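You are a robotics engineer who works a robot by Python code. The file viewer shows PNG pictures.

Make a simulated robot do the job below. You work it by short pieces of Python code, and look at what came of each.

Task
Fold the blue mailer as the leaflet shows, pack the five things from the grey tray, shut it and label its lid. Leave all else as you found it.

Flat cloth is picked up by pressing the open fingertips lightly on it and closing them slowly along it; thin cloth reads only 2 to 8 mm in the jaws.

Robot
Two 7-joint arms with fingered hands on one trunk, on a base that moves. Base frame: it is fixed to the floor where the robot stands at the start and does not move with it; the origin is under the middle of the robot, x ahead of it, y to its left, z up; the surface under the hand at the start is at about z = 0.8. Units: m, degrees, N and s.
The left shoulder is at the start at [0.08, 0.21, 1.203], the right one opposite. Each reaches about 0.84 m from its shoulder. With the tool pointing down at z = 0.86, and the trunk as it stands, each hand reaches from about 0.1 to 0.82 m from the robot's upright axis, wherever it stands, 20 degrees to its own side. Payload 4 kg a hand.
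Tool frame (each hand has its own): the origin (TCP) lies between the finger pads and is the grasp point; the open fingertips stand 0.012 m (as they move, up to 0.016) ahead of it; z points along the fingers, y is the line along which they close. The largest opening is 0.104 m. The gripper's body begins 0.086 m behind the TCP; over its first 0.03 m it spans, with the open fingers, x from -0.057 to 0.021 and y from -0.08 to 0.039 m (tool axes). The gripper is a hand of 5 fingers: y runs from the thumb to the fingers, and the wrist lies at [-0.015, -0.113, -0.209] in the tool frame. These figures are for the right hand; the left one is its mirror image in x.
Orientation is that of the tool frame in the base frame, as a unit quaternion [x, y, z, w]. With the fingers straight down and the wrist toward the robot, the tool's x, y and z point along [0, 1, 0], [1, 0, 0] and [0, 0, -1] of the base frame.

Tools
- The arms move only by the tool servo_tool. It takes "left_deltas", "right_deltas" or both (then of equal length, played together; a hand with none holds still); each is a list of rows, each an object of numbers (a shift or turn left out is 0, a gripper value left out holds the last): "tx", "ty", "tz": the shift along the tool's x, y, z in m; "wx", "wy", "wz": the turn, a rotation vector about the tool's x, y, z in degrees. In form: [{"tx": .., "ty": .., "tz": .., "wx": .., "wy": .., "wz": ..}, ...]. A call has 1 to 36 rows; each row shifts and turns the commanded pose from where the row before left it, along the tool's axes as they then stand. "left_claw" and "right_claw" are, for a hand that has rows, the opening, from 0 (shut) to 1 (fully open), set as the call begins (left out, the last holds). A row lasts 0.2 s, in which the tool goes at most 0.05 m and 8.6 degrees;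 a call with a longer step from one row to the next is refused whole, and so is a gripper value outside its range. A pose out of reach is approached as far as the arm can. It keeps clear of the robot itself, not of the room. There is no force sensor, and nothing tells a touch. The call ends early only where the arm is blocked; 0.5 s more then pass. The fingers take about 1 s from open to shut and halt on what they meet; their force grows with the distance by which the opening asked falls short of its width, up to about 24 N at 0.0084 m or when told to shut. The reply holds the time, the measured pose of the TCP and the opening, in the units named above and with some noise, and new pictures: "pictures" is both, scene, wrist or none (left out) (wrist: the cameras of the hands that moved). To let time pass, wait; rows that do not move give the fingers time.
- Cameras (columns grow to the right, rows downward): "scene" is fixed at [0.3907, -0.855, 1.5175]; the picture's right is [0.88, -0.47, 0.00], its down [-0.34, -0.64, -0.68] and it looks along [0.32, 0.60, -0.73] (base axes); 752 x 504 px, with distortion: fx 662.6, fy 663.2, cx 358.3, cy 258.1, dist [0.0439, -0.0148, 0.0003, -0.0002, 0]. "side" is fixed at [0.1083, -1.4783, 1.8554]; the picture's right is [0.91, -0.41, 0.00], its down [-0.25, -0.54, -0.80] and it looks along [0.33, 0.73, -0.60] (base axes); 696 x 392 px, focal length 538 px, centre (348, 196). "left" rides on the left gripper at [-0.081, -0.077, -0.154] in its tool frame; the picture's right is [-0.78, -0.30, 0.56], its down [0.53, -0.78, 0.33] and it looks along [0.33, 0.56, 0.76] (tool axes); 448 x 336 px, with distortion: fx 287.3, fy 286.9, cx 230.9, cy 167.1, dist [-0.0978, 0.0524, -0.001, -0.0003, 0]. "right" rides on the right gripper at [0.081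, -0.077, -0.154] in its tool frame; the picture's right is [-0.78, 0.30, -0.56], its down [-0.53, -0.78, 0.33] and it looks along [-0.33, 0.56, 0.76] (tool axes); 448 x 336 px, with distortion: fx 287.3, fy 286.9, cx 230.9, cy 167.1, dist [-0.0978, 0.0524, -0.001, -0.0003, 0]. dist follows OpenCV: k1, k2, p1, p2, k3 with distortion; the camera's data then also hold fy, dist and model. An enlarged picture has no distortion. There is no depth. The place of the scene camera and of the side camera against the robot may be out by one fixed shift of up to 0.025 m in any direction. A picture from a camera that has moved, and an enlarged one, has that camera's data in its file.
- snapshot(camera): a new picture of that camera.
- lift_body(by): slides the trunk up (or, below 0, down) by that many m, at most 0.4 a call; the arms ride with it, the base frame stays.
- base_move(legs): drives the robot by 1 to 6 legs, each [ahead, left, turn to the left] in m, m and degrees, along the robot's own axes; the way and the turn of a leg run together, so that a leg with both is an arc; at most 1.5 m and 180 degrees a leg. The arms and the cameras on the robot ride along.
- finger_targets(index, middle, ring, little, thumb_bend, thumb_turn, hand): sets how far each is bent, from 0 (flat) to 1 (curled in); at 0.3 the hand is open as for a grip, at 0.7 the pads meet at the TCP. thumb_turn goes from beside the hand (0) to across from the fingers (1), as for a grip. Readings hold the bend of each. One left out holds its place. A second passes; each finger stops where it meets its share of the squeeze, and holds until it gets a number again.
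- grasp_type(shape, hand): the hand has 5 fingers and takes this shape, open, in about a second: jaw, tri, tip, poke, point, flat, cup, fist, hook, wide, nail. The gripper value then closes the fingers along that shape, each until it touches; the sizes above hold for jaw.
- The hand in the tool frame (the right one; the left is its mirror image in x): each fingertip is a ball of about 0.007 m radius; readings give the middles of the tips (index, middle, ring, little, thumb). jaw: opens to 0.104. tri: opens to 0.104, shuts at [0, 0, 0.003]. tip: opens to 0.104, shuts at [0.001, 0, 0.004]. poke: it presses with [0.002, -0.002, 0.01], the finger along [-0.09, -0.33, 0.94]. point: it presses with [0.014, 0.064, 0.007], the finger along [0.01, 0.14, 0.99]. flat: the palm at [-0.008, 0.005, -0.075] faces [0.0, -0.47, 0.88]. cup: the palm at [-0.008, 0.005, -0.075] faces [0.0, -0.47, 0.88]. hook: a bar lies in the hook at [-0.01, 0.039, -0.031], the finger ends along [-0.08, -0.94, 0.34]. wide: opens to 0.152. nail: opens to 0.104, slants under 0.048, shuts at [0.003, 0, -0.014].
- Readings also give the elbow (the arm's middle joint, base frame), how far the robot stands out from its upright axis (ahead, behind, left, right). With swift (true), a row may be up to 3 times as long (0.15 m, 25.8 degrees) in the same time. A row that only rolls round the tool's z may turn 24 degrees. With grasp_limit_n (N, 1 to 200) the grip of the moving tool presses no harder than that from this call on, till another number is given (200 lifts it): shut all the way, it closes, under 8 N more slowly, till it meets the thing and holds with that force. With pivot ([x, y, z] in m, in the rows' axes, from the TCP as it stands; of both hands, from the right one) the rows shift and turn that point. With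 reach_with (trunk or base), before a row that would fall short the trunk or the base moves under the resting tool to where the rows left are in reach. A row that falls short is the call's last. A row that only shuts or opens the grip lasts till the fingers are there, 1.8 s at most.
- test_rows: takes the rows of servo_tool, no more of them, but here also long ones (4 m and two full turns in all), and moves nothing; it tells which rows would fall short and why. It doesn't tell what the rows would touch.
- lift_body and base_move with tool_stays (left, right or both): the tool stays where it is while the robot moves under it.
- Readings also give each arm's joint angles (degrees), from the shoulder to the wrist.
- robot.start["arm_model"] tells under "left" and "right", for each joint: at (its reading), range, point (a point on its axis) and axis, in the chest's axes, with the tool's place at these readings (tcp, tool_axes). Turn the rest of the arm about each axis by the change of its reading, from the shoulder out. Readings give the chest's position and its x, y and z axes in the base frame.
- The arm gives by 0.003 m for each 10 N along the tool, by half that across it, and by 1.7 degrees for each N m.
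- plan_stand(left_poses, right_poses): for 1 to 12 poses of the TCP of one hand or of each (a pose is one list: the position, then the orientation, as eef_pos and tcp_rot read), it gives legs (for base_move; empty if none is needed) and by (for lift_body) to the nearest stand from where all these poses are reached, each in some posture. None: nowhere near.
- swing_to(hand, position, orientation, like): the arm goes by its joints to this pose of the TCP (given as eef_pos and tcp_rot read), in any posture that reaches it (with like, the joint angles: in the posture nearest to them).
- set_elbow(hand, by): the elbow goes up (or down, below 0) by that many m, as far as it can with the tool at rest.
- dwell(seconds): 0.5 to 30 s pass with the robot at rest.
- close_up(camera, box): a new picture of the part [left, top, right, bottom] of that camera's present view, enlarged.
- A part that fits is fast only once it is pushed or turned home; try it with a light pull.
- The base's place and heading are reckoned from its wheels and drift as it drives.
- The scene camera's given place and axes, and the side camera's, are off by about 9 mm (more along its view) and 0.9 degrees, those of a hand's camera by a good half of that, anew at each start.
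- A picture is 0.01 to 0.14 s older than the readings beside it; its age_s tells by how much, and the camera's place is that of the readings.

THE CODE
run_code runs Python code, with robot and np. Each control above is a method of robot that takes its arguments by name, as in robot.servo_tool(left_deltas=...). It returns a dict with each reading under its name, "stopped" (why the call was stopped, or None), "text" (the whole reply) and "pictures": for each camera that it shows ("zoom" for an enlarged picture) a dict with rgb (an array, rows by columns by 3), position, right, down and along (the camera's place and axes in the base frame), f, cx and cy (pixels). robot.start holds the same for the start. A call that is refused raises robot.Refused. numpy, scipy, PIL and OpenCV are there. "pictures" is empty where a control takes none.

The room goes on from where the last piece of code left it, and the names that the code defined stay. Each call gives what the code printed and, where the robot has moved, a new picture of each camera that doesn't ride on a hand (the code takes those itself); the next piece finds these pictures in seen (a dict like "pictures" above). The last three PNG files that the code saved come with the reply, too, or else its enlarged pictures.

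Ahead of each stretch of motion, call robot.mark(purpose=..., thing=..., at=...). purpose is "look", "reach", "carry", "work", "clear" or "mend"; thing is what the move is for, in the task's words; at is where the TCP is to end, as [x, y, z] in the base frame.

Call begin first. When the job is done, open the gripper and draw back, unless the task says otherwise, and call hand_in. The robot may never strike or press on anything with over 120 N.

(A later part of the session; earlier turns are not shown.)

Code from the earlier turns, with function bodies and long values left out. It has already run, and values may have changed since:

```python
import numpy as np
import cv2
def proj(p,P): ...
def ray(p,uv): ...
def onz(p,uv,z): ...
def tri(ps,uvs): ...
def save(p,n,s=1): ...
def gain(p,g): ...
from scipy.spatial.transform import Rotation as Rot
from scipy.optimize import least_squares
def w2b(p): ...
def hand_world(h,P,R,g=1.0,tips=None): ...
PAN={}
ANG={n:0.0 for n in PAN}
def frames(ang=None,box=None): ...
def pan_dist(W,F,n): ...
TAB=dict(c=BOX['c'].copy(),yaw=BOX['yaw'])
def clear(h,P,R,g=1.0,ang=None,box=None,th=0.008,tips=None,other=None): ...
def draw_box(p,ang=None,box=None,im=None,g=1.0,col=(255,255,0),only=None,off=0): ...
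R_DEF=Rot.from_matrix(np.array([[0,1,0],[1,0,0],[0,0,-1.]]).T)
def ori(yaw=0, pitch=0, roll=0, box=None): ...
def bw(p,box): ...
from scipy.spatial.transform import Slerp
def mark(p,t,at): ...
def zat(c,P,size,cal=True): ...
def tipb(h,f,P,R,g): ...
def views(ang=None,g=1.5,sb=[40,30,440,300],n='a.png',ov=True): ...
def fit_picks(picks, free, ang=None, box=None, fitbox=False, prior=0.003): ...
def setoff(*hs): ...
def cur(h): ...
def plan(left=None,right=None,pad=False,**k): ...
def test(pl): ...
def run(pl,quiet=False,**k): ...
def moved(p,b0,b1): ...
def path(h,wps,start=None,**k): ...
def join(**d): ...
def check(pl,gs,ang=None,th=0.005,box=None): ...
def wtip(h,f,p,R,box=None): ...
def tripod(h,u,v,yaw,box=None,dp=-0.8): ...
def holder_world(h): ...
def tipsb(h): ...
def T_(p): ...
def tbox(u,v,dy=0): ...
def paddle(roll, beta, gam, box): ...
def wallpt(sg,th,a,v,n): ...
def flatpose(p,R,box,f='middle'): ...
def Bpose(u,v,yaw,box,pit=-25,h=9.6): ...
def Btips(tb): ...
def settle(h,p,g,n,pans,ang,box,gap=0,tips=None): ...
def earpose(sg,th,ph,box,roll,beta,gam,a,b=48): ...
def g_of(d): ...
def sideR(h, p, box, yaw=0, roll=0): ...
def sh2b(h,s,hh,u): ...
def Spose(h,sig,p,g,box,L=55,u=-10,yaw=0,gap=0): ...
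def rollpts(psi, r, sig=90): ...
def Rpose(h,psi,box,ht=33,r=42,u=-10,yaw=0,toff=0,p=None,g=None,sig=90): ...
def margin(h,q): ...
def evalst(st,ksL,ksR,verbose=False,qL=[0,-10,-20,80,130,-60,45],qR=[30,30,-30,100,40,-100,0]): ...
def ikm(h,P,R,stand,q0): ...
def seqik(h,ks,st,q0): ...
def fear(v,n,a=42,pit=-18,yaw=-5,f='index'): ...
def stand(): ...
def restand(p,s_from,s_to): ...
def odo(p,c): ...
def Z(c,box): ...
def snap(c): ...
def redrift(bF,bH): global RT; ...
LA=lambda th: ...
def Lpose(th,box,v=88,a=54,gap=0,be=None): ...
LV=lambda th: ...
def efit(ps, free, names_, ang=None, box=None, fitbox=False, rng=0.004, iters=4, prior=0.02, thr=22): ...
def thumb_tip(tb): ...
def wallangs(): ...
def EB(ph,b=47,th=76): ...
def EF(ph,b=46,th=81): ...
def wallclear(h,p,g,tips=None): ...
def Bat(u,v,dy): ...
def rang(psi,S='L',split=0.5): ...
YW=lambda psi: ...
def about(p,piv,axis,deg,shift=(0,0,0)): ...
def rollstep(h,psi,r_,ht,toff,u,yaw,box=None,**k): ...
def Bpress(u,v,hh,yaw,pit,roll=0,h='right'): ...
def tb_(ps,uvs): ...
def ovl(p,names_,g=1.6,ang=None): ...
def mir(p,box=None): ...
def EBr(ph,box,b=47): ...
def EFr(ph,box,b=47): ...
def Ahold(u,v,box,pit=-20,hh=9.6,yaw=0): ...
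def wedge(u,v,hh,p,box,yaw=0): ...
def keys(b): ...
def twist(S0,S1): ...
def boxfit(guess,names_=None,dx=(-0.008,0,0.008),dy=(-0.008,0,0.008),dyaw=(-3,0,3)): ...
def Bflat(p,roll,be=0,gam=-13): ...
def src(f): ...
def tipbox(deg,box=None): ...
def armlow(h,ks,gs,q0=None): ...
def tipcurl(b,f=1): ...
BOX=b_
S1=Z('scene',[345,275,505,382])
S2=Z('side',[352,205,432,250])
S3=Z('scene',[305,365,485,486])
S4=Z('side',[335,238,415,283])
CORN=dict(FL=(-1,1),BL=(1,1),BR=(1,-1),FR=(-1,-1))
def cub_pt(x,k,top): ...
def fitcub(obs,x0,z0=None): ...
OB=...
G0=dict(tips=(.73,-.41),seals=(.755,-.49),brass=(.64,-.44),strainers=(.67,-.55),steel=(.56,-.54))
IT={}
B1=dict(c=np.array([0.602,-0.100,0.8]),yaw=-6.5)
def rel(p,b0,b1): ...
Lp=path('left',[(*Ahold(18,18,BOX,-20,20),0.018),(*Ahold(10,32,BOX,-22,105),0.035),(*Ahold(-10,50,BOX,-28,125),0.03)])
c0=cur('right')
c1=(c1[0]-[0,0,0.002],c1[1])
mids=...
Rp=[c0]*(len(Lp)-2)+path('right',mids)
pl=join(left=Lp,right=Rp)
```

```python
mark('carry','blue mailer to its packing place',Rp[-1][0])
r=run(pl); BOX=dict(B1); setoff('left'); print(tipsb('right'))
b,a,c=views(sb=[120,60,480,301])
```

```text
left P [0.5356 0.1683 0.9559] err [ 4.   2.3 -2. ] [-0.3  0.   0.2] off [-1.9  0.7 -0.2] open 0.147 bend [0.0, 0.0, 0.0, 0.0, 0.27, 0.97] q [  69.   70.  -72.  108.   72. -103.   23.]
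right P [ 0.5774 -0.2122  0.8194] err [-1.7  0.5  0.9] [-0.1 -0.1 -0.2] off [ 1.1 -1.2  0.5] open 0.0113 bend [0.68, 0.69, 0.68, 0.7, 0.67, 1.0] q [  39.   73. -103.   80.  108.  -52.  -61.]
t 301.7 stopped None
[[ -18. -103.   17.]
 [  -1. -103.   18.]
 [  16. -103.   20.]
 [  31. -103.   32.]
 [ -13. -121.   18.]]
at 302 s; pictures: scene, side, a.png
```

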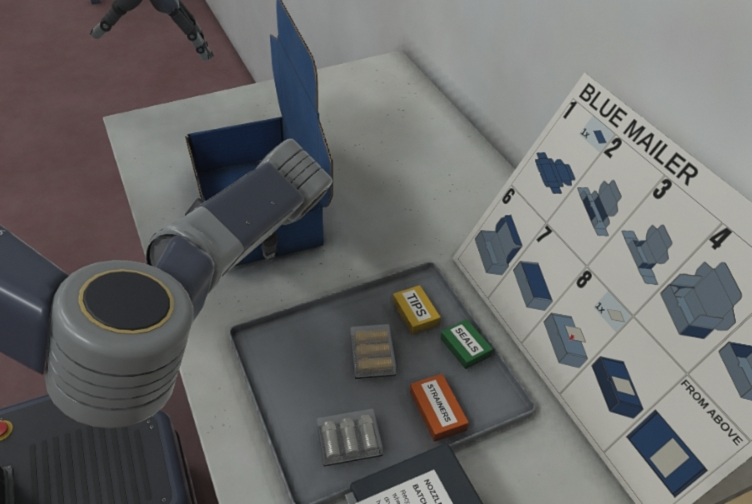

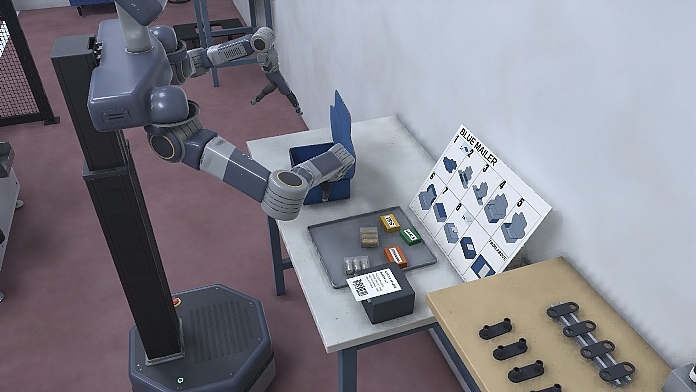

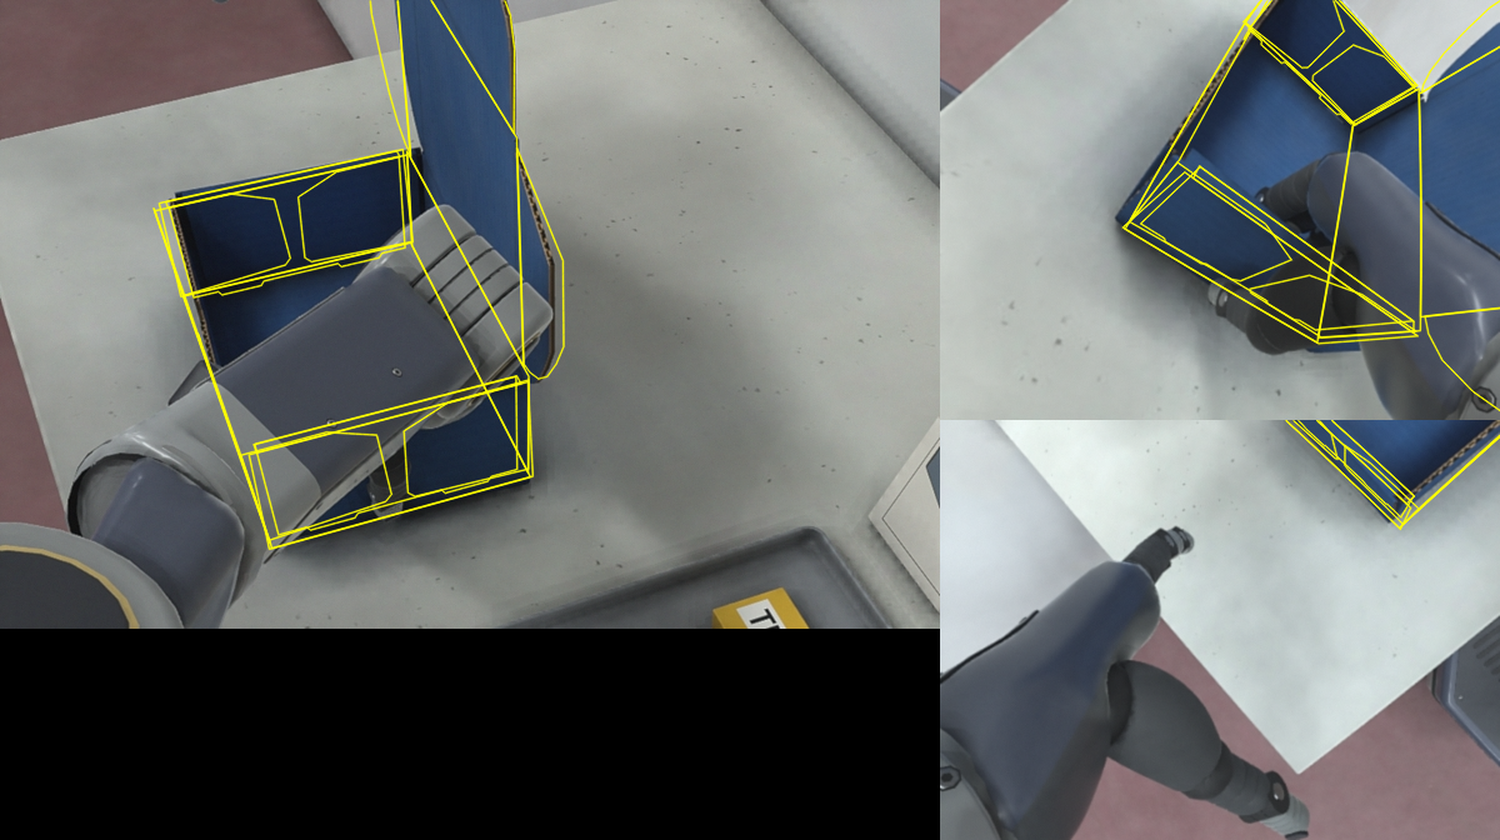

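```python
c0=cur('right')
up=(c0[0]+[0,0,0.072],c0[1])
pl={'right':[(c0[0]-[0,0,0.002],c0[1])]*2+path('right',[(*up,0.02)])}
mark('work','right inner wall of the blue mailer: press its top down',up[0])
r=run(pl,right_claw=0.22); print(tipsb('right'))
ps=[zat('scene',bw([0,0,60],BOX),0.45),zat('side',bw([0,0,80],BOX),0.6),snap('right'),snap('left')]
a_,b_=efit(ps,['front','lid'],['front','sideR','sideL','back','lid','dustL','dustR','tuck'],box=dict(c=BOX['c']+[0.002,0,0],yaw=-11),fitbox=True,thr=12,rng=0.006,iters=6)
print(b_)
save(draw_box(ps[0],a_,b_,g=1.8),'a.png',1.3); save(draw_box(ps[2],a_,b_,g=1.3),'b.png',2);  save(draw_box(ps[1],a_,b_,g=1.3),'c.png',1.3)
```

```text
left P [0.5354 0.1683 0.9558] err [-0.2  0.  -0.1] [ 0. -0. -0.] off [ 2.1  3.  -2.3] open 0.147 bend [0.0, 0.0, 0.0, 0.0, 0.27, 0.97] q [  69.   70.  -73.  108.   72. -103.   23.]
right P [ 0.5802 -0.2129  0.8916] err [ 1.1 -0.2  1.1] [-0.1 -0.1 -0.2] off [ 1.1 -1.2  0.5] open 0.0223 bend [0.61, 0.62, 0.62, 0.62, 0.61, 1.0] q [ 40.  81. -97.  84. 111. -57. -55.]
t 303.3 stopped None
[[ -15.  -97.   87.]
 [   2.  -97.   89.]
 [  19.  -97.   92.]
 [  33.  -94.  104.]
 [  -9. -133.   89.]]
{'front': 85.6, 'lid': 0.4} res 0.27 {'front': 0, 'sideR': 0, 'sideL': 0, 'back': 0, 'lid': 1, 'dustL': 25, 'dustR': 31, 'tuck': 4} (array([-13.2, -63.2]), np.float64(-5.92))
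{'c': array([ 0.6029, -0.1022,  0.8   ]), 'yaw': np.float64(-10.282363050159809)}
at 303 s; pictures: scene, side, a.png, b.png, c.png
```

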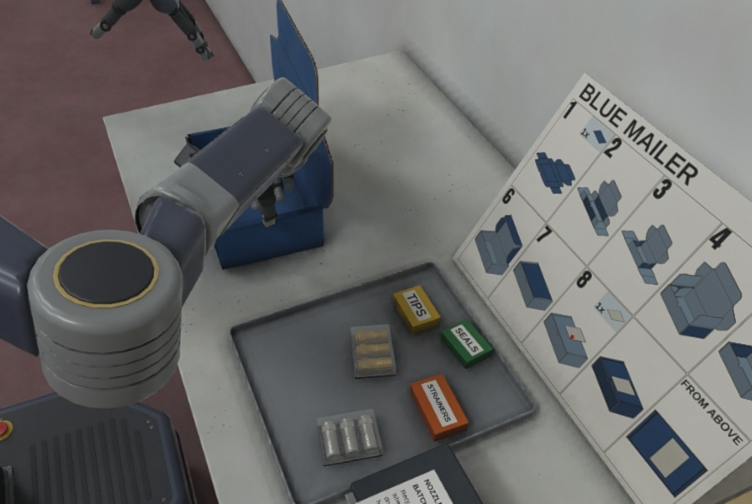

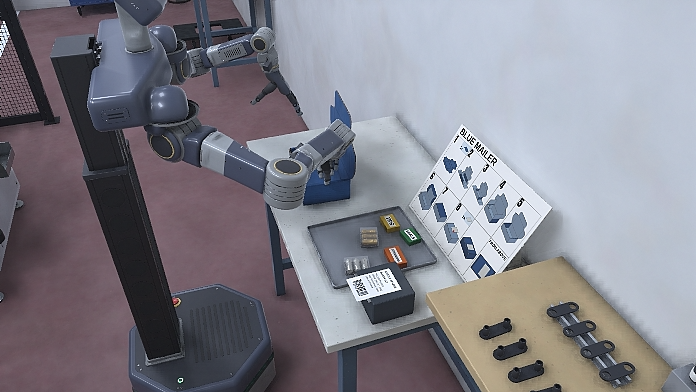

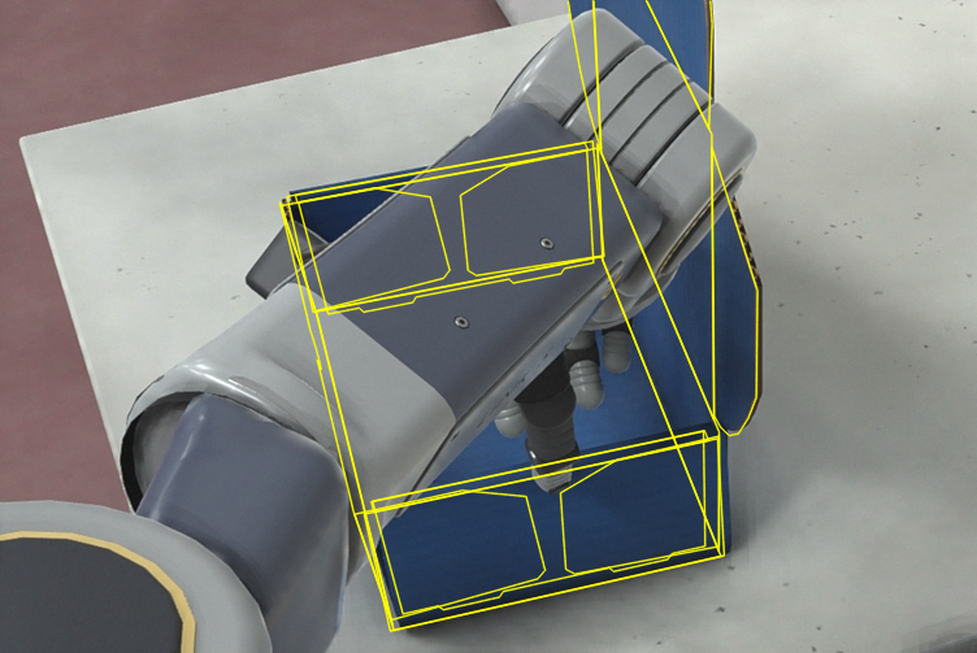

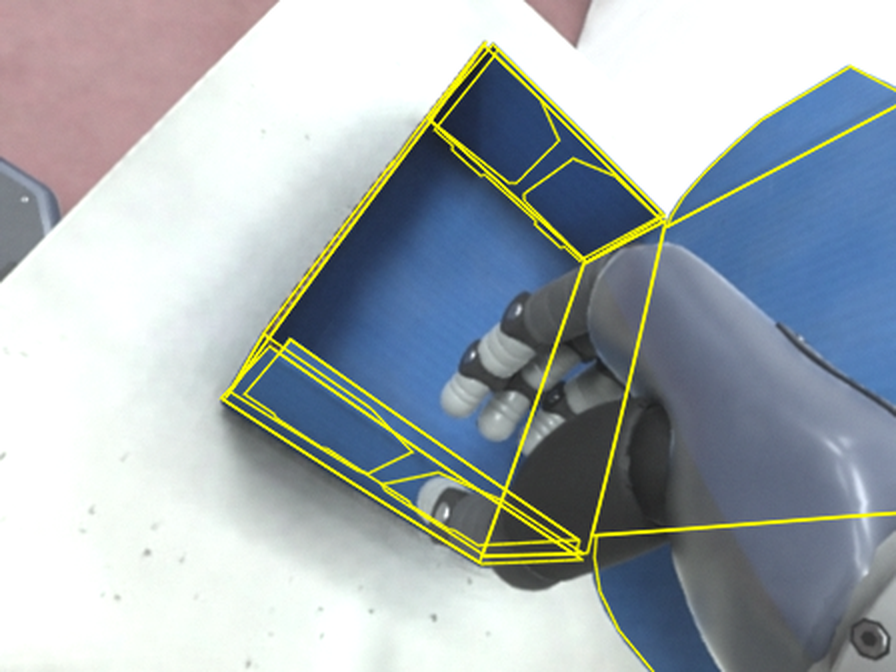

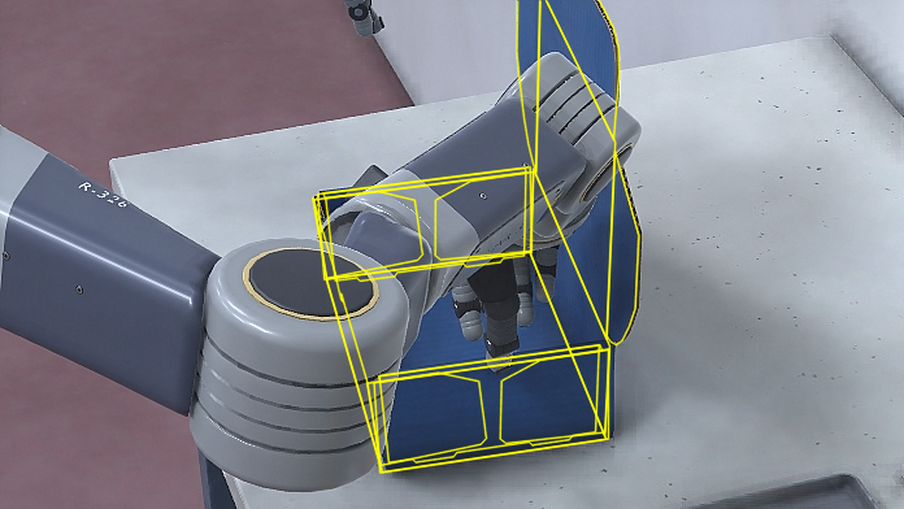

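```python
q1=Z('right',[95,135,255,255]); q2=Z('right',[190,10,350,130]); q3=zat('scene',bw([0,-112,40],BOX),0.24)
save(gain(q1,1.5),'a.png',2); save(gain(q2,1.8),'b.png',2); save(gain(q3,2),'c.png',1.3)
```

```text
at 303 s; pictures: a.png, b.png, c.png
```

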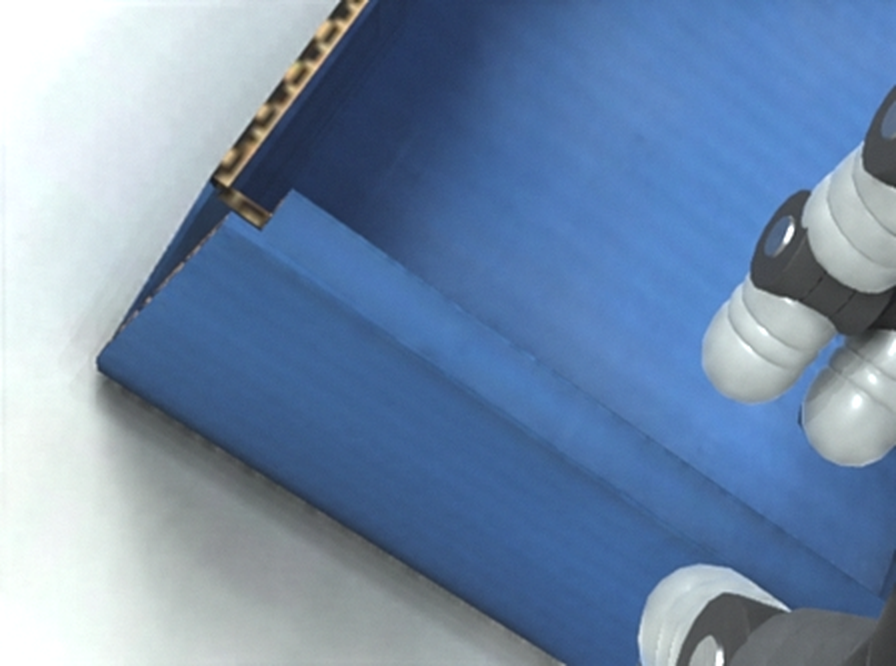

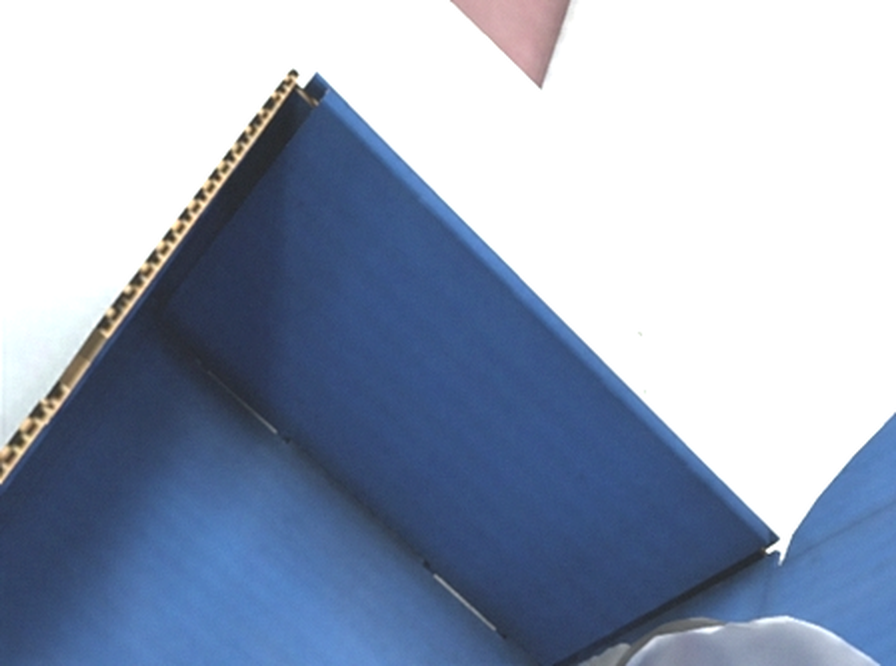

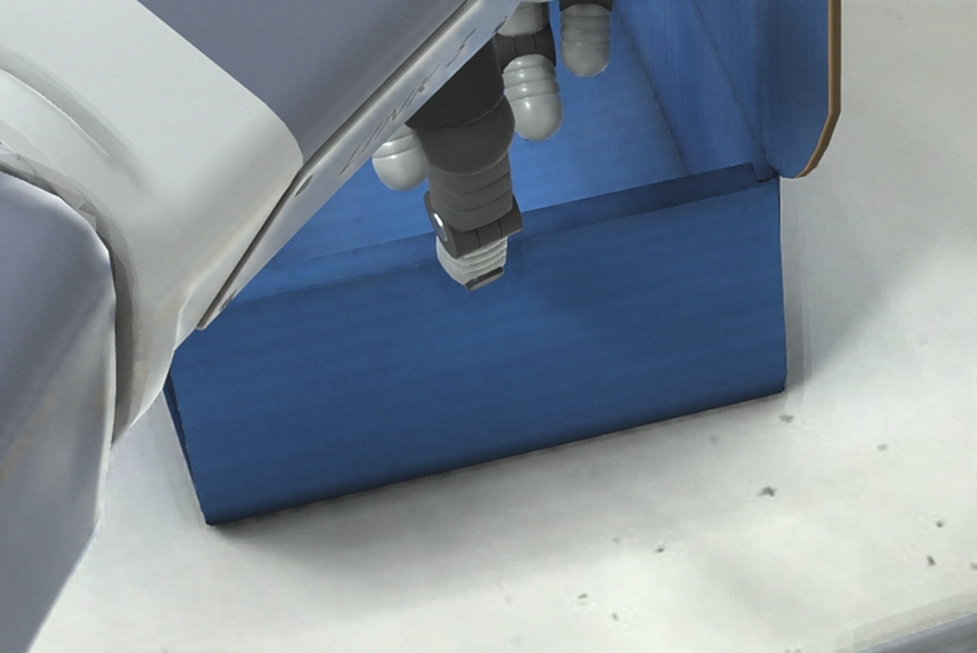

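```python
pk=[(q1,np.array([231,211])/2,'sideR',(-75.5,-186.5,0),None),(q1,np.array([98,362])/2,'sideR',(-75.5,-115.5,-1),None),(q1,np.array([292,188])/2,'stripR',(-71,-193,-1.35),None),(q1,np.array([262,230])/2,'stripR',(-71,-186.5,-1.35),None),
(q1,np.array([540,650])/2,'sideR',(-75.5,-115.5,-1),(75.5,-115.5,-1)),(q1,np.array([880,590])/2,'stripR',(-71,-193,-1.35),(71,-193,-1.35)),
(q2,np.array([317,73])/2,'sideL',(-75.5,187,-1),None),(q2,np.array([779,540])/2,'sideL',(75.5,187,-1),None),(q2,np.array([293,70])/2,'front',(-145,112,0),None),(q1,np.array([217,181])/2,'front',(-145,-112,0),None)]
aH,bH=fit_picks(pk,['front','stripR'],box=b_,fitbox=True)
pk=[(q3,np.array([207,522])/1.3,'sideR',(-75.5,-115.5,-1),None),(q3,np.array([786,389])/1.3,'sideR',(75.5,-115.5,-1),None),(q3,np.array([778,177])/1.3,'sideR',(75.5,-186.5,-0.5),None),(q3,np.array([751,162])/1.3,'stripR',(71,-193,-1.35),None),
(ps[0],np.array([289,192])/1.3,'sideL',(-75.5,187,-1),None)]
aF,bF=fit_picks(pk,['stripR'],box=b_,fitbox=True)
print(np.round(w2b(bF['c'],bH)*1000,1)); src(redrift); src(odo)
```

```text
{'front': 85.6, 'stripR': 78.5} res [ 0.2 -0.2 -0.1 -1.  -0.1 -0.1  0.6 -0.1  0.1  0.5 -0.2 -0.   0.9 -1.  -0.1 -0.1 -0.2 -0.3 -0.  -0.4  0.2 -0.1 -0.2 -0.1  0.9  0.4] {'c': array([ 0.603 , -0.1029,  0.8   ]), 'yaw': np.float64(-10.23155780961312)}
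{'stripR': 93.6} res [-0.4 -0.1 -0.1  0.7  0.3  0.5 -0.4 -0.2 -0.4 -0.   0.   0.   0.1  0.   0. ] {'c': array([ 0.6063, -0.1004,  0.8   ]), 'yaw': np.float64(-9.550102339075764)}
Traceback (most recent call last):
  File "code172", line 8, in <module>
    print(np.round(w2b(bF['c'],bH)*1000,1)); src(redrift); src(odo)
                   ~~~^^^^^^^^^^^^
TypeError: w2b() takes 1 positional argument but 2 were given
at 303 s; pictures: none, as the robot has not moved
```

```python
BOX=dict(c=(2*bH['c']+bF['c'])/3,yaw=-10.0); ANG['lid']=1.0
setoff('right')
R=sideR('right',0,BOX)
a1=(wtip('right','middle',[2,-110.3,86],R),R); a2=(wtip('right','middle',[2,-110.3,74.5],R),R)
pl=plan(right=[(*a1,0.008),(*a2,0.004)])
mark('work','right inner wall of the blue mailer: press its top down',a2[0])
r=run(pl); print(tipsb('right'))
q1=Z('right',[95,135,295,285]); q3=zat('scene',bw([0,-112,40],BOX),0.24)
save(gain(q1,1.5),'a.png',2); save(gain(q3,2),'c.png',1.3)
```

```text
left P [0.5326 0.1678 0.9576] err [-3.  -0.5  1.7] [-0.2 -0.1  0. ] off [ 2.1  3.  -2.3] open 0.147 bend [0.0, 0.0, 0.0, 0.0, 0.27, 0.97] q [  69.   70.  -73.  107.   72. -103.   22.]
right P [ 0.5711 -0.2243  0.8831] err [-1.9  2.2  5.6] [ 0.8 -0.3  0. ] off [ 2.2 -1.4  1.6] open 0.0237 bend [0.64, 0.65, 0.62, 0.62, 0.61, 1.0] q [ 44.  80. -99.  87. 110. -54. -54.]
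t 304.8 stopped None
[[ -18. -110.   81.]
 [  -1. -110.   81.]
 [  17. -107.   83.]
 [  31. -106.   96.]
 [ -11. -145.   80.]]
at 305 s; pictures: scene, side, a.png, c.png
```

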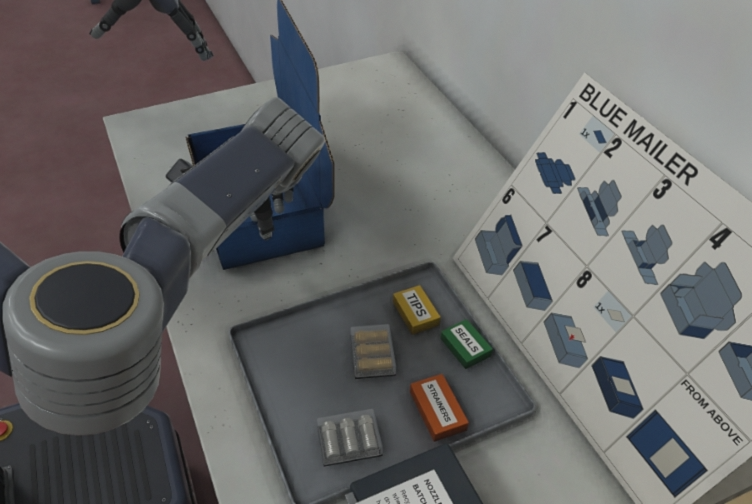

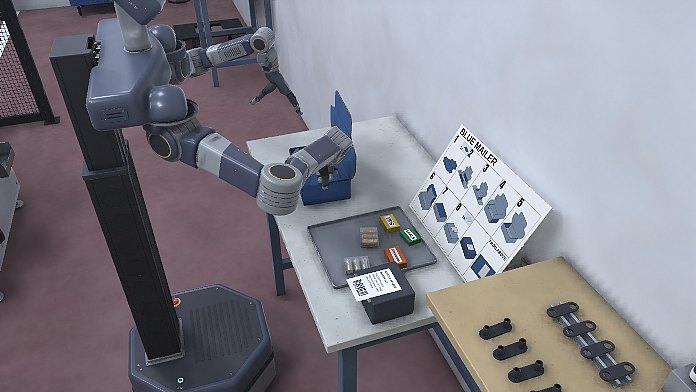

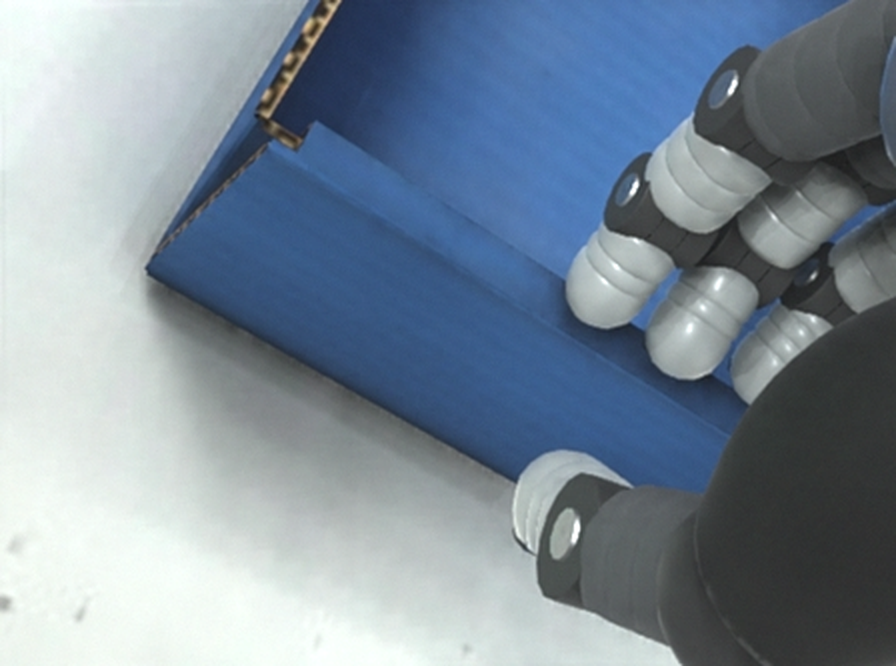

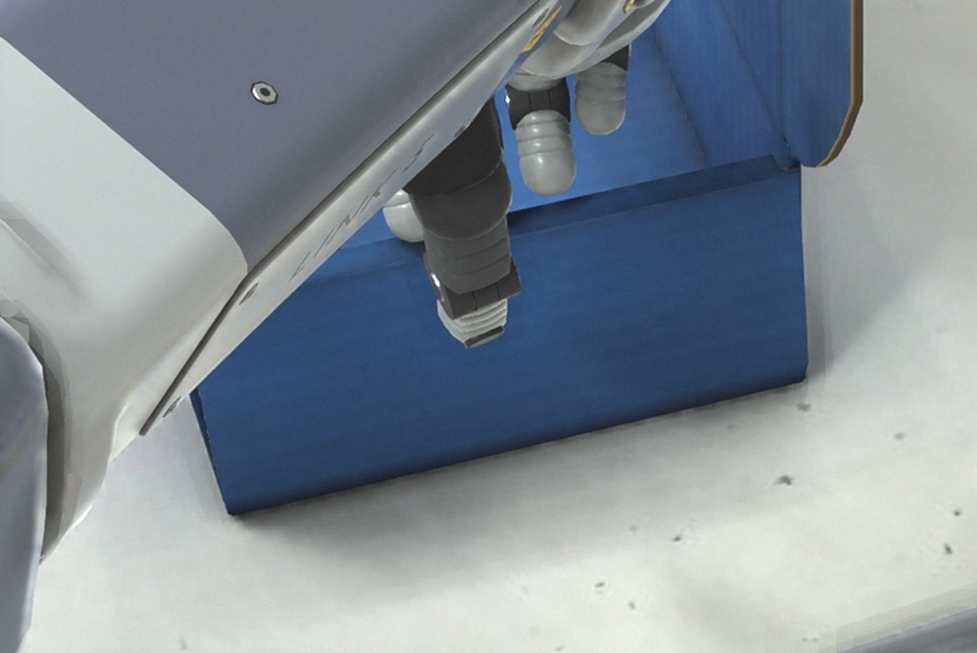

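```python
D1=Z('scene',[330,380,570,504]); D2=Z('side',[335,250,445,330]); D3=Z('scene',[410,240,570,430]); D4=Z('side',[385,195,465,275])
for p in (D1,D2,D3,D4): print(p['rgb'].shape)
save(gain(D1,1.5),'a.png',1.5); save(gain(D2,1.1),'b.png',1.6)
im=np.zeros((520,1300,3),np.uint8); x=gain(D3,1.5); y=gain(D4,1.1); im[:x.shape[0],:x.shape[1]]=x[:520]; im[:y.shape[0],600:600+y.shape[1]]=y[:520,:700]; save(im,'c.png',1)
```

```text
(503, 752, 3)
(392, 696, 3)
(503, 752, 3)
(392, 696, 3)
at 305 s; pictures: a.png, b.png, c.png
```

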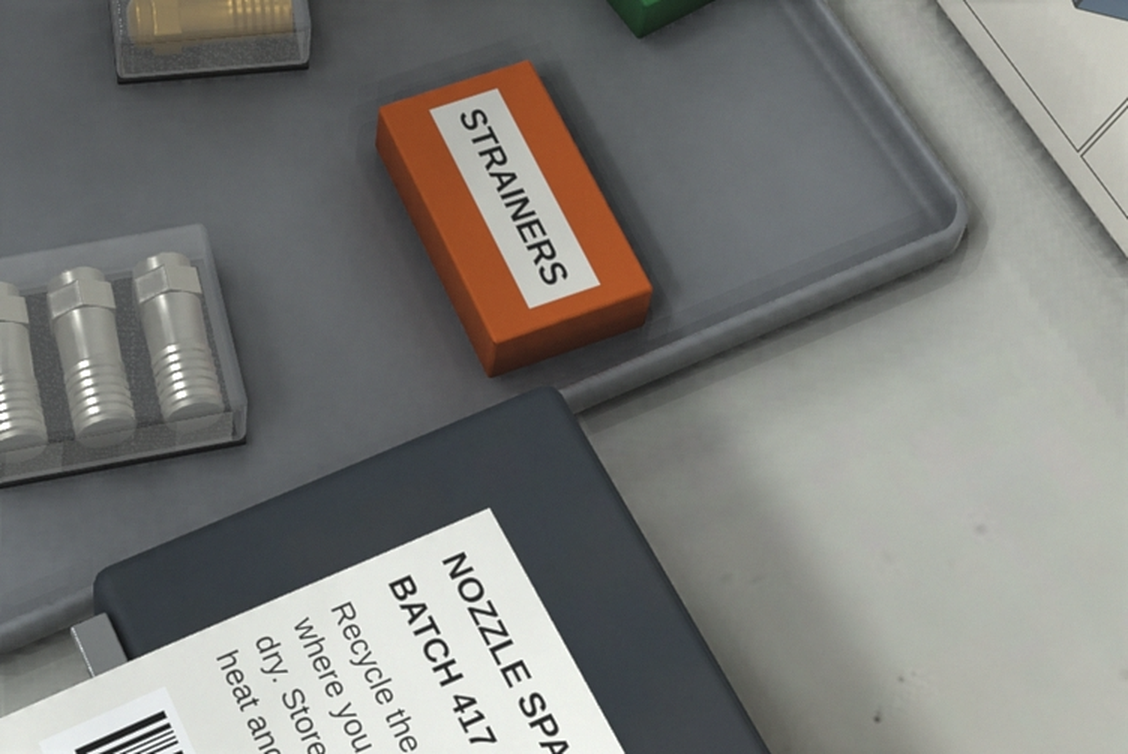

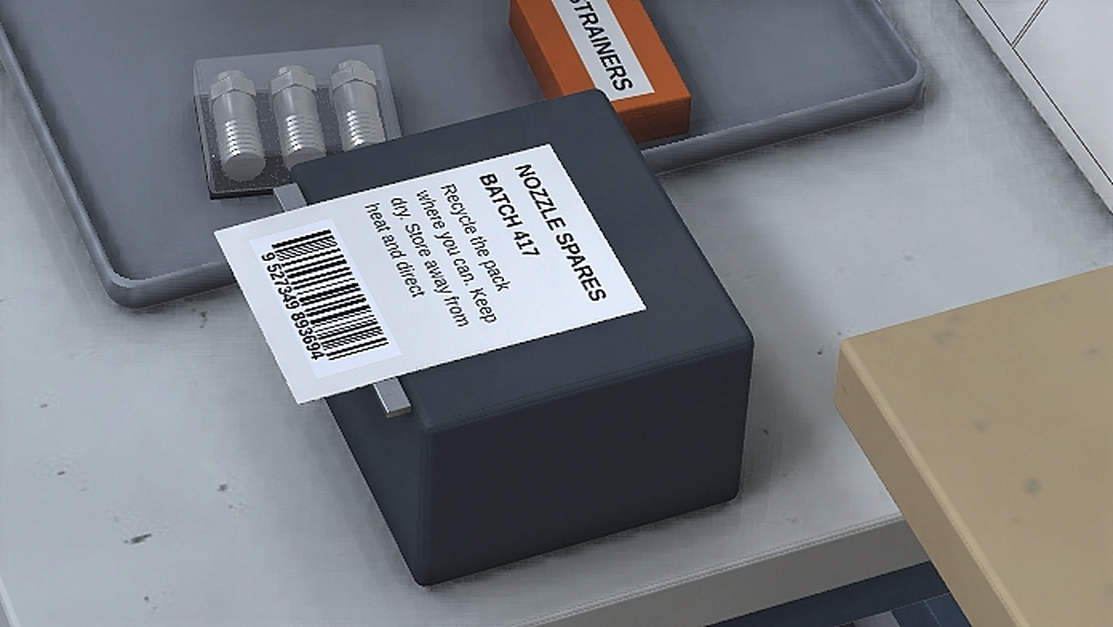

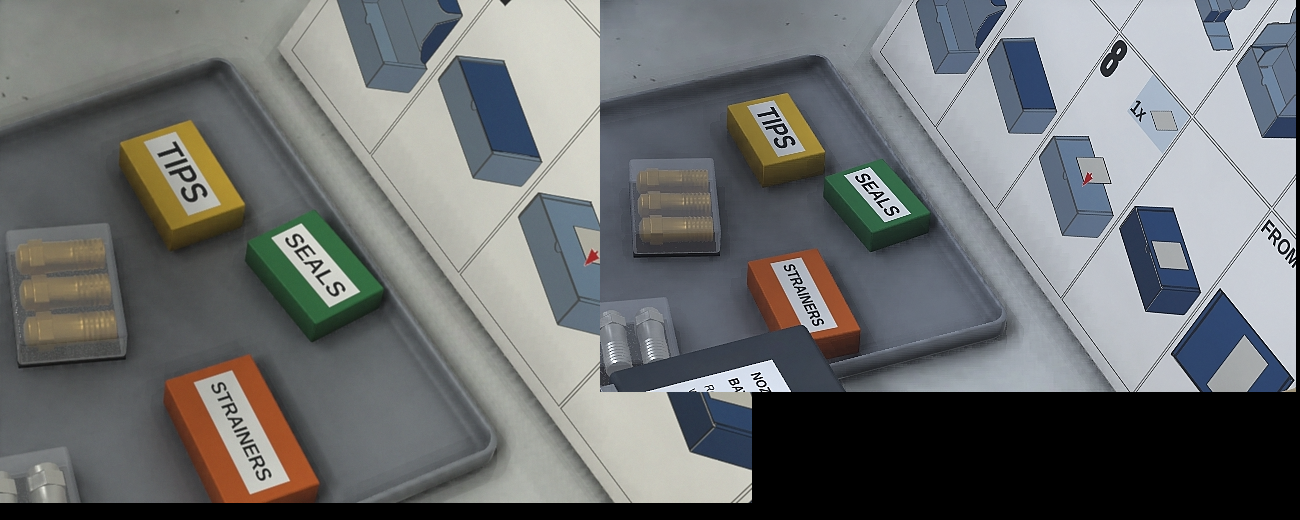

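```python
def tr(ps,uvs,ss): 
    o=tri(ps,[np.array(u,float)/s for u,s in zip(uvs,ss)]); return np.round(o[0]*1000,1),round(o[1][0]*1000,2)
print('label BL',tr([D1,D2],[(490,508),(551,143)],[1.5,1.6]))
print('disp BL',tr([D1,D2],[(556,387),(602,88)],[1.5,1.6]),'disp FL',tr([D1,D2],[(94,574),(290,164)],[1.5,1.6]),'bar FL',tr([D1,D2],[(70,626),(274,187)],[1.5,1.6]))
print('tray BR',tr([D1,D2],[(961,212),(921,76)],[1.5,1.6]),'tray BL',tr([D3,D4],[(220,60),(222,57)],[1,1]))
print('leaflet LL',tr([D3,D4],[(279,48),(272,52)],[1,1]))
zl=tri([D1,D2],[np.array([490,508])/1.5,np.array([551,143])/1.6])[0][2]
for n,uv in dict(BL=(551,143),BR=(646,309),FR=(301,404),FL=(214,232)).items(): print(n,np.round(onz(D2,np.array(uv)/1.6,zl)*1000,1))
for n,uv in dict(dBR=(753,338),dFR=(425,431),barFR=(386,411),barBR=(409,405)).items(): print(n,np.round(onz(D2,np.array(uv)/1.6,zl-0.001)*1000,1))
print('feet',np.round(onz(D2,np.array([424,586])/1.6,0.8)*1000,1),np.round(onz(D2,np.array([738,497])/1.6,0.8)*1000,1),'tray FR',np.round(onz(D2,np.array([116,281])/1.6,0.811)*1000,1))
print('rim inner by seals',np.round(onz(D3,np.array([392,290.]),0.811)*1000,1),np.round(onz(D3,np.array([330,205.]),0.811)*1000,1))
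sc=snap('scene'); sd=snap('side'); print('leaflet top-left',tr([sc,sd],[(585,73),(461,124)],[1,1]))
```

```text
label BL (array([ 589.3, -625.9,  876.4]), 0.16)
disp BL (array([ 617.3, -608.6,  874.6]), 0.03) disp FL (array([ 510. , -598.9,  874.6]), 0.05) bar FL (array([ 500.6, -606.8,  875.4]), 0.14)
tray BR (array([ 756.6, -590.5,  810.7]), 0.12) tray BL (array([ 778.5, -335.4,  805.8]), 0.96)
leaflet LL (array([ 812.3, -341. ,  803.4]), 0.41)
BL [[ 589.5 -625.9  876.4]]
BR [[ 582.7 -701.9  876.4]]
FR [[ 469.9 -693.8  876.4]]
FL [[ 475.  -618.   876.4]]
dBR [[ 607.2 -724.9  875.4]]
dFR [[ 499.5 -717.7  875.4]]
barFR [[ 492.4 -705.9  875.4]]
barBR [[ 499.7 -706.5  875.4]]
feet [[ 503.1 -714.3  800. ]] [[ 609.3 -722.8  800. ]] tray FR [[ 462.3 -566.6  811. ]]
rim inner by seals [[ 765.6 -503.9  811. ]] [[ 769.3 -447.9  811. ]]
leaflet top-left (array([ 946. , -366. , 1074.3]), 0.2)
at 305 s; pictures: none, as the robot has not moved
```

```python
ZF=0.8034
for n,x in IT.items():
    top=x[6]+x[5]; x[6]=ZF; x[5]=top-ZF+(0.0005 if n in('tips','seals','strainers') else 0)
    if n in('tips','seals','strainers'): x[3]+=0.001; x[4]+=0.001
print({n:np.round(x*[1000,1000,1,1000,1000,1000,1000],1).tolist() for n,x in IT.items()})
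def seg_box(a,b,w,z0,H):
    a,b=np.array(a),np.array(b); c=(a+b)/2; d=b-a; return np.array([c[0],c[1],np.degrees(np.arctan2(d[1],d[0])),np.linalg.norm(d),w,H,z0])
TR=[(0.4835,-0.3173),(0.7790,-0.3385),(0.7585,-0.592),(0.4623,-0.568)]
FIX={'rim%d'%i:seg_box(TR[i],TR[(i+1)%4],0.006,0.8,0.0115) for i in range(4)}
FIX['disp']=np.array([0.5585,-0.6625,-4.8,0.109,0.118,0.0755,0.8]); FIX['label']=np.array([0.5293,-0.660,-4.2,0.114,0.076,0.001,0.8755])
def cub_d(W,x):
    c,s=np.cos(np.radians(x[2])),np.sin(np.radians(x[2])); d=W[:,:3]-[x[0],x[1],x[6]+x[5]/2]; q=np.abs(np.c_[c*d[:,0]+s*d[:,1],-s*d[:,0]+c*d[:,1],d[:,2]])-np.array([x[3],x[4],x[5]])/2
    return np.linalg.norm(np.maximum(q,0),axis=1)+np.minimum(q.max(1),0)-W[:,3]
LA=np.array([0.8123,-0.341,0.8034]); LN=np.cross(np.array([0.946,-0.366,1.0743])-LA,[np.sin(np.radians(TAB['yaw'])),-np.cos(np.radians(TAB['yaw'])),0]); LN/=np.linalg.norm(LN); LN*=-np.sign(LN[0])
def obs_clear(W,L,skip=(),th=0.006):
    out=[]
    for n,x in {**FIX,**IT}.items():
        if n in skip: continue
        d=cub_d(W,x); i=d.argmin()
        if d[i]<th: out.append('%s:%s %.0f'%(n,L[i],d[i]*1000))
    d=np.where(W[:,1]-W[:,3]<-0.335,(W[:,:3]-LA)@LN-W[:,3],1); i=d.argmin()
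    if d[i]<0.015: out.append('leaflet:%s %.0f'%(L[i],d[i]*1000))
    return out
def wR(yaw): return Rot.from_euler('z',yaw,degrees=True)*R_DEF
def gpose(x,across,xoff=0.008,dz=0.0185):
    R=wR(x[2]+(90 if across=='y' else 0)); return np.array([x[0],x[1],x[6]+dz])+R.apply([xoff,0,0]),R
def cub_corners(x): return np.array([cub_pt(x,k,t) for k in CORN for t in (0,1)])
def chk(ps,g,held=None,grasp=None,th=0.005,skip=(),ang=None):
    last=None
    for i,p in enumerate(ps):
        W,L=hand_world('right',*p,g); o=clear('right',*p,g,ang,None,th,other=holder_world('left'))+obs_clear(W,L,tuple(skip)+((held,) if held else ()),th)
        if held:
            C=cub_corners(IT[held]); C=np.concatenate([C,(C[::2]+np.roll(C[::2],1,0))/2]); C=p[0]+(p[1]*grasp[1].inv()).apply(C-grasp[0]); Wc=np.c_[C,np.zeros(len(C))]; F=frames(ang)
            o+=['ITEM>'+s for s in obs_clear(Wc,['']*len(C),(held,),th)]+['ITEM>%s %.0f'%(n,pan_dist(Wc,F,n).min()*1000) for n in PAN if pan_dist(Wc,F,n).min()<th]
        if o and o!=last: print(' ',i,o)
        last=o
ACR=dict(steel='y',brass='x',tips='x',strainers='x',seals='y')
for n in ACR:
    w=IT[n][4 if ACR[n]=='y' else 3]; G=gpose(IT[n],ACR[n]); print(n,round(w*1000),G[0]); chk([G],(w+0.016)/0.104,skip=(n,'tips') if n=='seals' else (n,),th=0.008)
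```

```text
{'tips': [710.4, -403.6, -5.5, 40.3, 60.2, 18.8, 803.4], 'seals': [737.6, -479.2, 1.5, 40.5, 55.4, 16.1, 803.4], 'brass': [627.6, -434.2, -22.6, 49.8, 65.0, 19.0, 803.4], 'strainers': [656.5, -539.7, -8.1, 42.6, 70.1, 18.8, 803.4], 'steel': [547.7, -524.3, -17.0, 65.8, 48.8, 18.9, 803.4]}
steel 49 [ 0.54   -0.522   0.8219]
  0 ['TABLE:middle_nail 4', 'rim2:thumb_nail 1']
brass 50 [ 0.6307 -0.4268  0.8219]
  0 ['TABLE:middle_nail 4']
tips 40 [ 0.7111 -0.3957  0.8219]
  0 ['dustR:cam 7', 'TABLE:middle_nail 3']
strainers 43 [ 0.6576 -0.5317  0.8219]
  0 ['TABLE:middle_nail 3']
seals 55 [ 0.7296 -0.4794  0.8219]
  0 ['TABLE:middle_nail 4', 'rim1:ring 7']
at 305 s; pictures: none, as the robot has not moved
```

```python
ACR=dict(steel='y',tips='y',seals='y',brass='x',strainers='x')
NAME=dict(steel='pack of steel nozzles',tips='yellow TIPS carton',seals='green SEALS carton',brass='pack of brass nozzles',strainers='orange STRAINERS carton')
def upz(p,d): return (p[0]+[0,0,d],p[1])
def width(n): return IT[n][4 if ACR[n]=='y' else 3]
G=gpose(IT['steel'],'y'); c0=cur('right')
wps=[(*upz(c0,0.022),0.015),(np.array([0.556,-0.36,0.915]),wR(77),0.04),(*upz(G,0.05),0.035)]
pl=plan(right=wps); chk(pl['right'],0.6)
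for n in ('tips','seals'):
    Gn=gpose(IT[n],'y'); print(n); chk([Gn],(width(n)+0.014)/0.104,skip=(n,'tips'),th=0.008); armlow('right',[Gn],[0.6])
armlow('right',[G],[0.6]); test(pl)
```

```text
tips
  0 ['TABLE:middle_nail 4']
[  17.   75.  -70.    2.  105.  -87. -111.] 0.2 low wrist [ 123. -408.  150.] 114 w [ 118. -469.  234.] elb [-166. -402.  303.]
seals
  0 ['TABLE:middle_nail 4', 'rim1:ring 7']
[  21.   76.  -65.    2.   97.  -86. -121.] 43.0 low wrist [ 162. -480.  150.] 114 w [ 105. -516.  249.] elb [-175. -424.  309.]
[ 67.  72. -94.  56. 115. -78. -96.] 0.0 low wrist [ -41. -541.  150.] 114 w [ -57. -600.  234.] elb [-349. -565.  298.]
test: 11 rows; every row is in reach
at 305 s; pictures: scene, side
```

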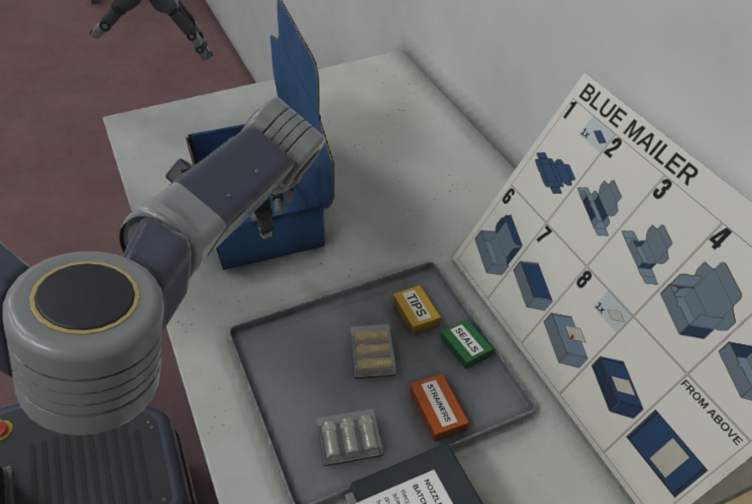

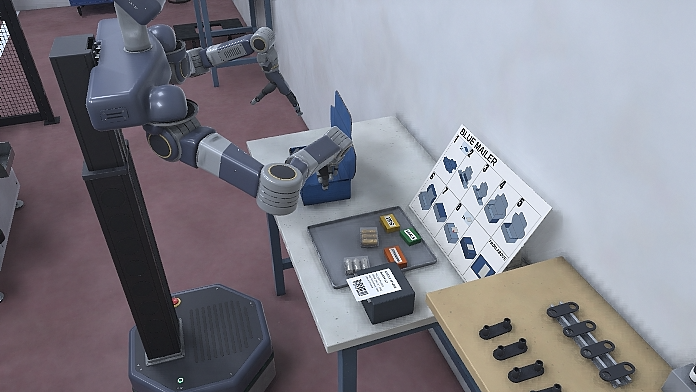

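```python
print([j['range'] for j in robot.start['arm_model']['right']['joints']] if 'joints' in robot.start['arm_model']['right'] else robot.start['arm_model']['right'].keys())
def gp2(x,yaw_add,xoff=0.008,dz=0.0185,roll=0):
    R0=wR(x[2]+yaw_add); return np.array([x[0],x[1],x[6]+dz])+R0.apply([xoff,0,0]),R0*Rot.from_euler('y',roll,degrees=True)
print('steel -> place')
PL=lambda u,v,hh,yaw:(bw([u,v,hh],BOX),ori(yaw,0,0,BOX))
seq=[gp2(IT['steel'],90),PL(2,30,21,90),PL(0,-150,110,45),gp2(IT['brass'],0),PL(4,-30,21,0),gp2(IT['tips'],0,0.003),PL(4,35,40,0),gp2(IT['seals'],-45),gp2(IT['seals'],-90,0.004),PL(0,-150,110,-45),PL(4,35,58,0)]
armlow('right',seq,[0.6]*len(seq))
print('tilted'); armlow('right',[gp2(IT['seals'],90,0.006,roll=s_) for s_ in (-15,-20,-25,15)],[0.6]*4)
```

```text
dict_keys(['at', 'range', 'point', 'axis', 'slides', 'tcp', 'tool_axes'])
steel -> place
[ 67.  72. -94.  56. 115. -78. -96.] 0.0 low wrist [ -41. -541.  150.] 114 w [ -57. -600.  234.] elb [-349. -565.  298.]
[ 15.  62. -82.  68.  85. -57. -43.] 0.0 low wrist [  3. -86. 149.] 113 w [  -6. -148.  233.] elb [-187. -387.  244.]
[ 51.  56. -78. 105.  57. -71.   4.] 0.0 low wrist [ -57. -257.  238.] 202 w [-108. -296.  322.] elb [-301. -502.  220.]
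[ 58.  45. -78.  90.  21. -70.  42.] 0.0 low wrist [ -15. -383.  150.] 114 w [ -76. -364.  234.] elb [-346. -483.  174.]
[ 16.  52. -86.  91.  16. -84.  76.] 0.0 low wrist [ -64. -103.  149.] 113 w [-128.  -97.  233.] elb [-216. -383.  202.]
[ 43.  54. -72.  71.  37. -58.  23.] 0.0 low wrist [  65. -367.  150.] 114 w [   0. -365.  234.] elb [-278. -475.  208.]
[  2.  62. -86.  82.  25. -85.  85.] 0.0 low wrist [-58. -38. 168.] 132 w [-122.  -32.  252.] elb [-171. -329.  246.]
[ 34.  66. -81.  54.  31. -65.  66.] 0.0 low wrist [ 105. -401.  150.] 114 w [  54. -363.  234.] elb [-225. -469.  263.]
[ 12.  69. -64.  24.  21. -84.  97.] 0.0 low wrist [ 134. -378.  150.] 114 w [ 124. -317.  234.] elb [-168. -375.  273.]
[  21.   84.  -99.   98.   52. -105.  125.] 0.0 low wrist [ -71. -182.  238.] 202 w [-113. -134.  322.] elb [-166. -428.  358.]
[   1.   76. -100.   83.   40.  -80.   95.] 0.0 low wrist [-58. -38. 186.] 150 w [-122.  -32.  270.] elb [-142. -328.  322.]
tilted
[  24.   75.  -65.    2.  103.  -82. -132.] 15.1 low wrist [ 131. -483.  149.] 113 w [  93. -536.  235.] elb [-182. -433.  302.]
[  25.   74.  -55.    2.   96.  -82. -136.] 6.3 low wrist [ 120. -484.  147.] 111 w [  87. -543.  228.] elb [-185. -434.  294.]
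[  28.   71.  -50.    7.   93.  -80. -138.] 0.0 low wrist [ 109. -485.  144.] 108 w [  78. -550.  221.] elb [-197. -443.  281.]
[  19.   76.  -19.    2.   47.  -90. -113.] 76.1 low wrist [ 196. -476.  142.] 106 w [ 114. -498.  257.] elb [-167. -400.  300.]
at 305 s; pictures: none, as the robot has not moved
```

```python
YA=dict(steel=90,brass=0,tips=0,strainers=0,seals=-90); ACR['tips']='x'
mark('reach',NAME['steel'],G[0])
r=run(pl,right_claw=0.60); setoff('right')
def draw_cub(im,p,x,col=(255,255,0)):
    ks=list(CORN)
    for i,k in enumerate(ks):
        for a,b in ((cub_pt(x,k,0),cub_pt(x,ks[(i+1)%4],0)),(cub_pt(x,k,1),cub_pt(x,ks[(i+1)%4],1)),(cub_pt(x,k,0),cub_pt(x,k,1))):
            X=a+(b-a)*np.linspace(0,1,6)[:,None]; d=X-p['position']; zz=d@p['along']; ok=(zz>0.02)&(np.linalg.norm(d,axis=1)<zz*1.7)
            if ok.sum()>1: cv2.polylines(im,[(proj(p,X[ok])*16).astype(np.int32)],False,col,1,cv2.LINE_AA,4)
    return im
def draw_items(p,g=1.2,names=None):
    im=gain(p,g).copy()
    for n in names or IT: draw_cub(im,p,IT[n])
    return im
h1=snap('right'); save(draw_items(h1),'a.png',2.4)
h2=zat('right',np.array([0.548,-0.524,0.812]),0.14); save(gain(h2,1.3),'b.png',2.2)
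h3=zat('right',np.array([0.675,-0.44,0.812]),0.22); save(gain(h3,1.3),'c.png',2.2)
```

```text
left P [0.5344 0.1671 0.958 ] err [-1.2 -1.2  2.1] [ 0.1 -0.1 -0.1] off [ 2.1  3.  -2.3] open 0.147 bend [0.0, 0.0, 0.0, 0.0, 0.27, 0.97] q [  69.   70.  -72.  108.   72. -103.   23.]
right P [ 0.537  -0.5216  0.8749] err [-3.   0.4  3. ] [0.4 0.2 0.3] off [ 2.2 -1.4  1.6] open 0.0625 bend [0.46, 0.46, 0.46, 0.46, 0.46, 1.0] q [ 69.  79. -95.  63. 120. -80. -92.]
t 307.8 stopped None
at 308 s; pictures: scene, side, a.png, b.png, c.png
```

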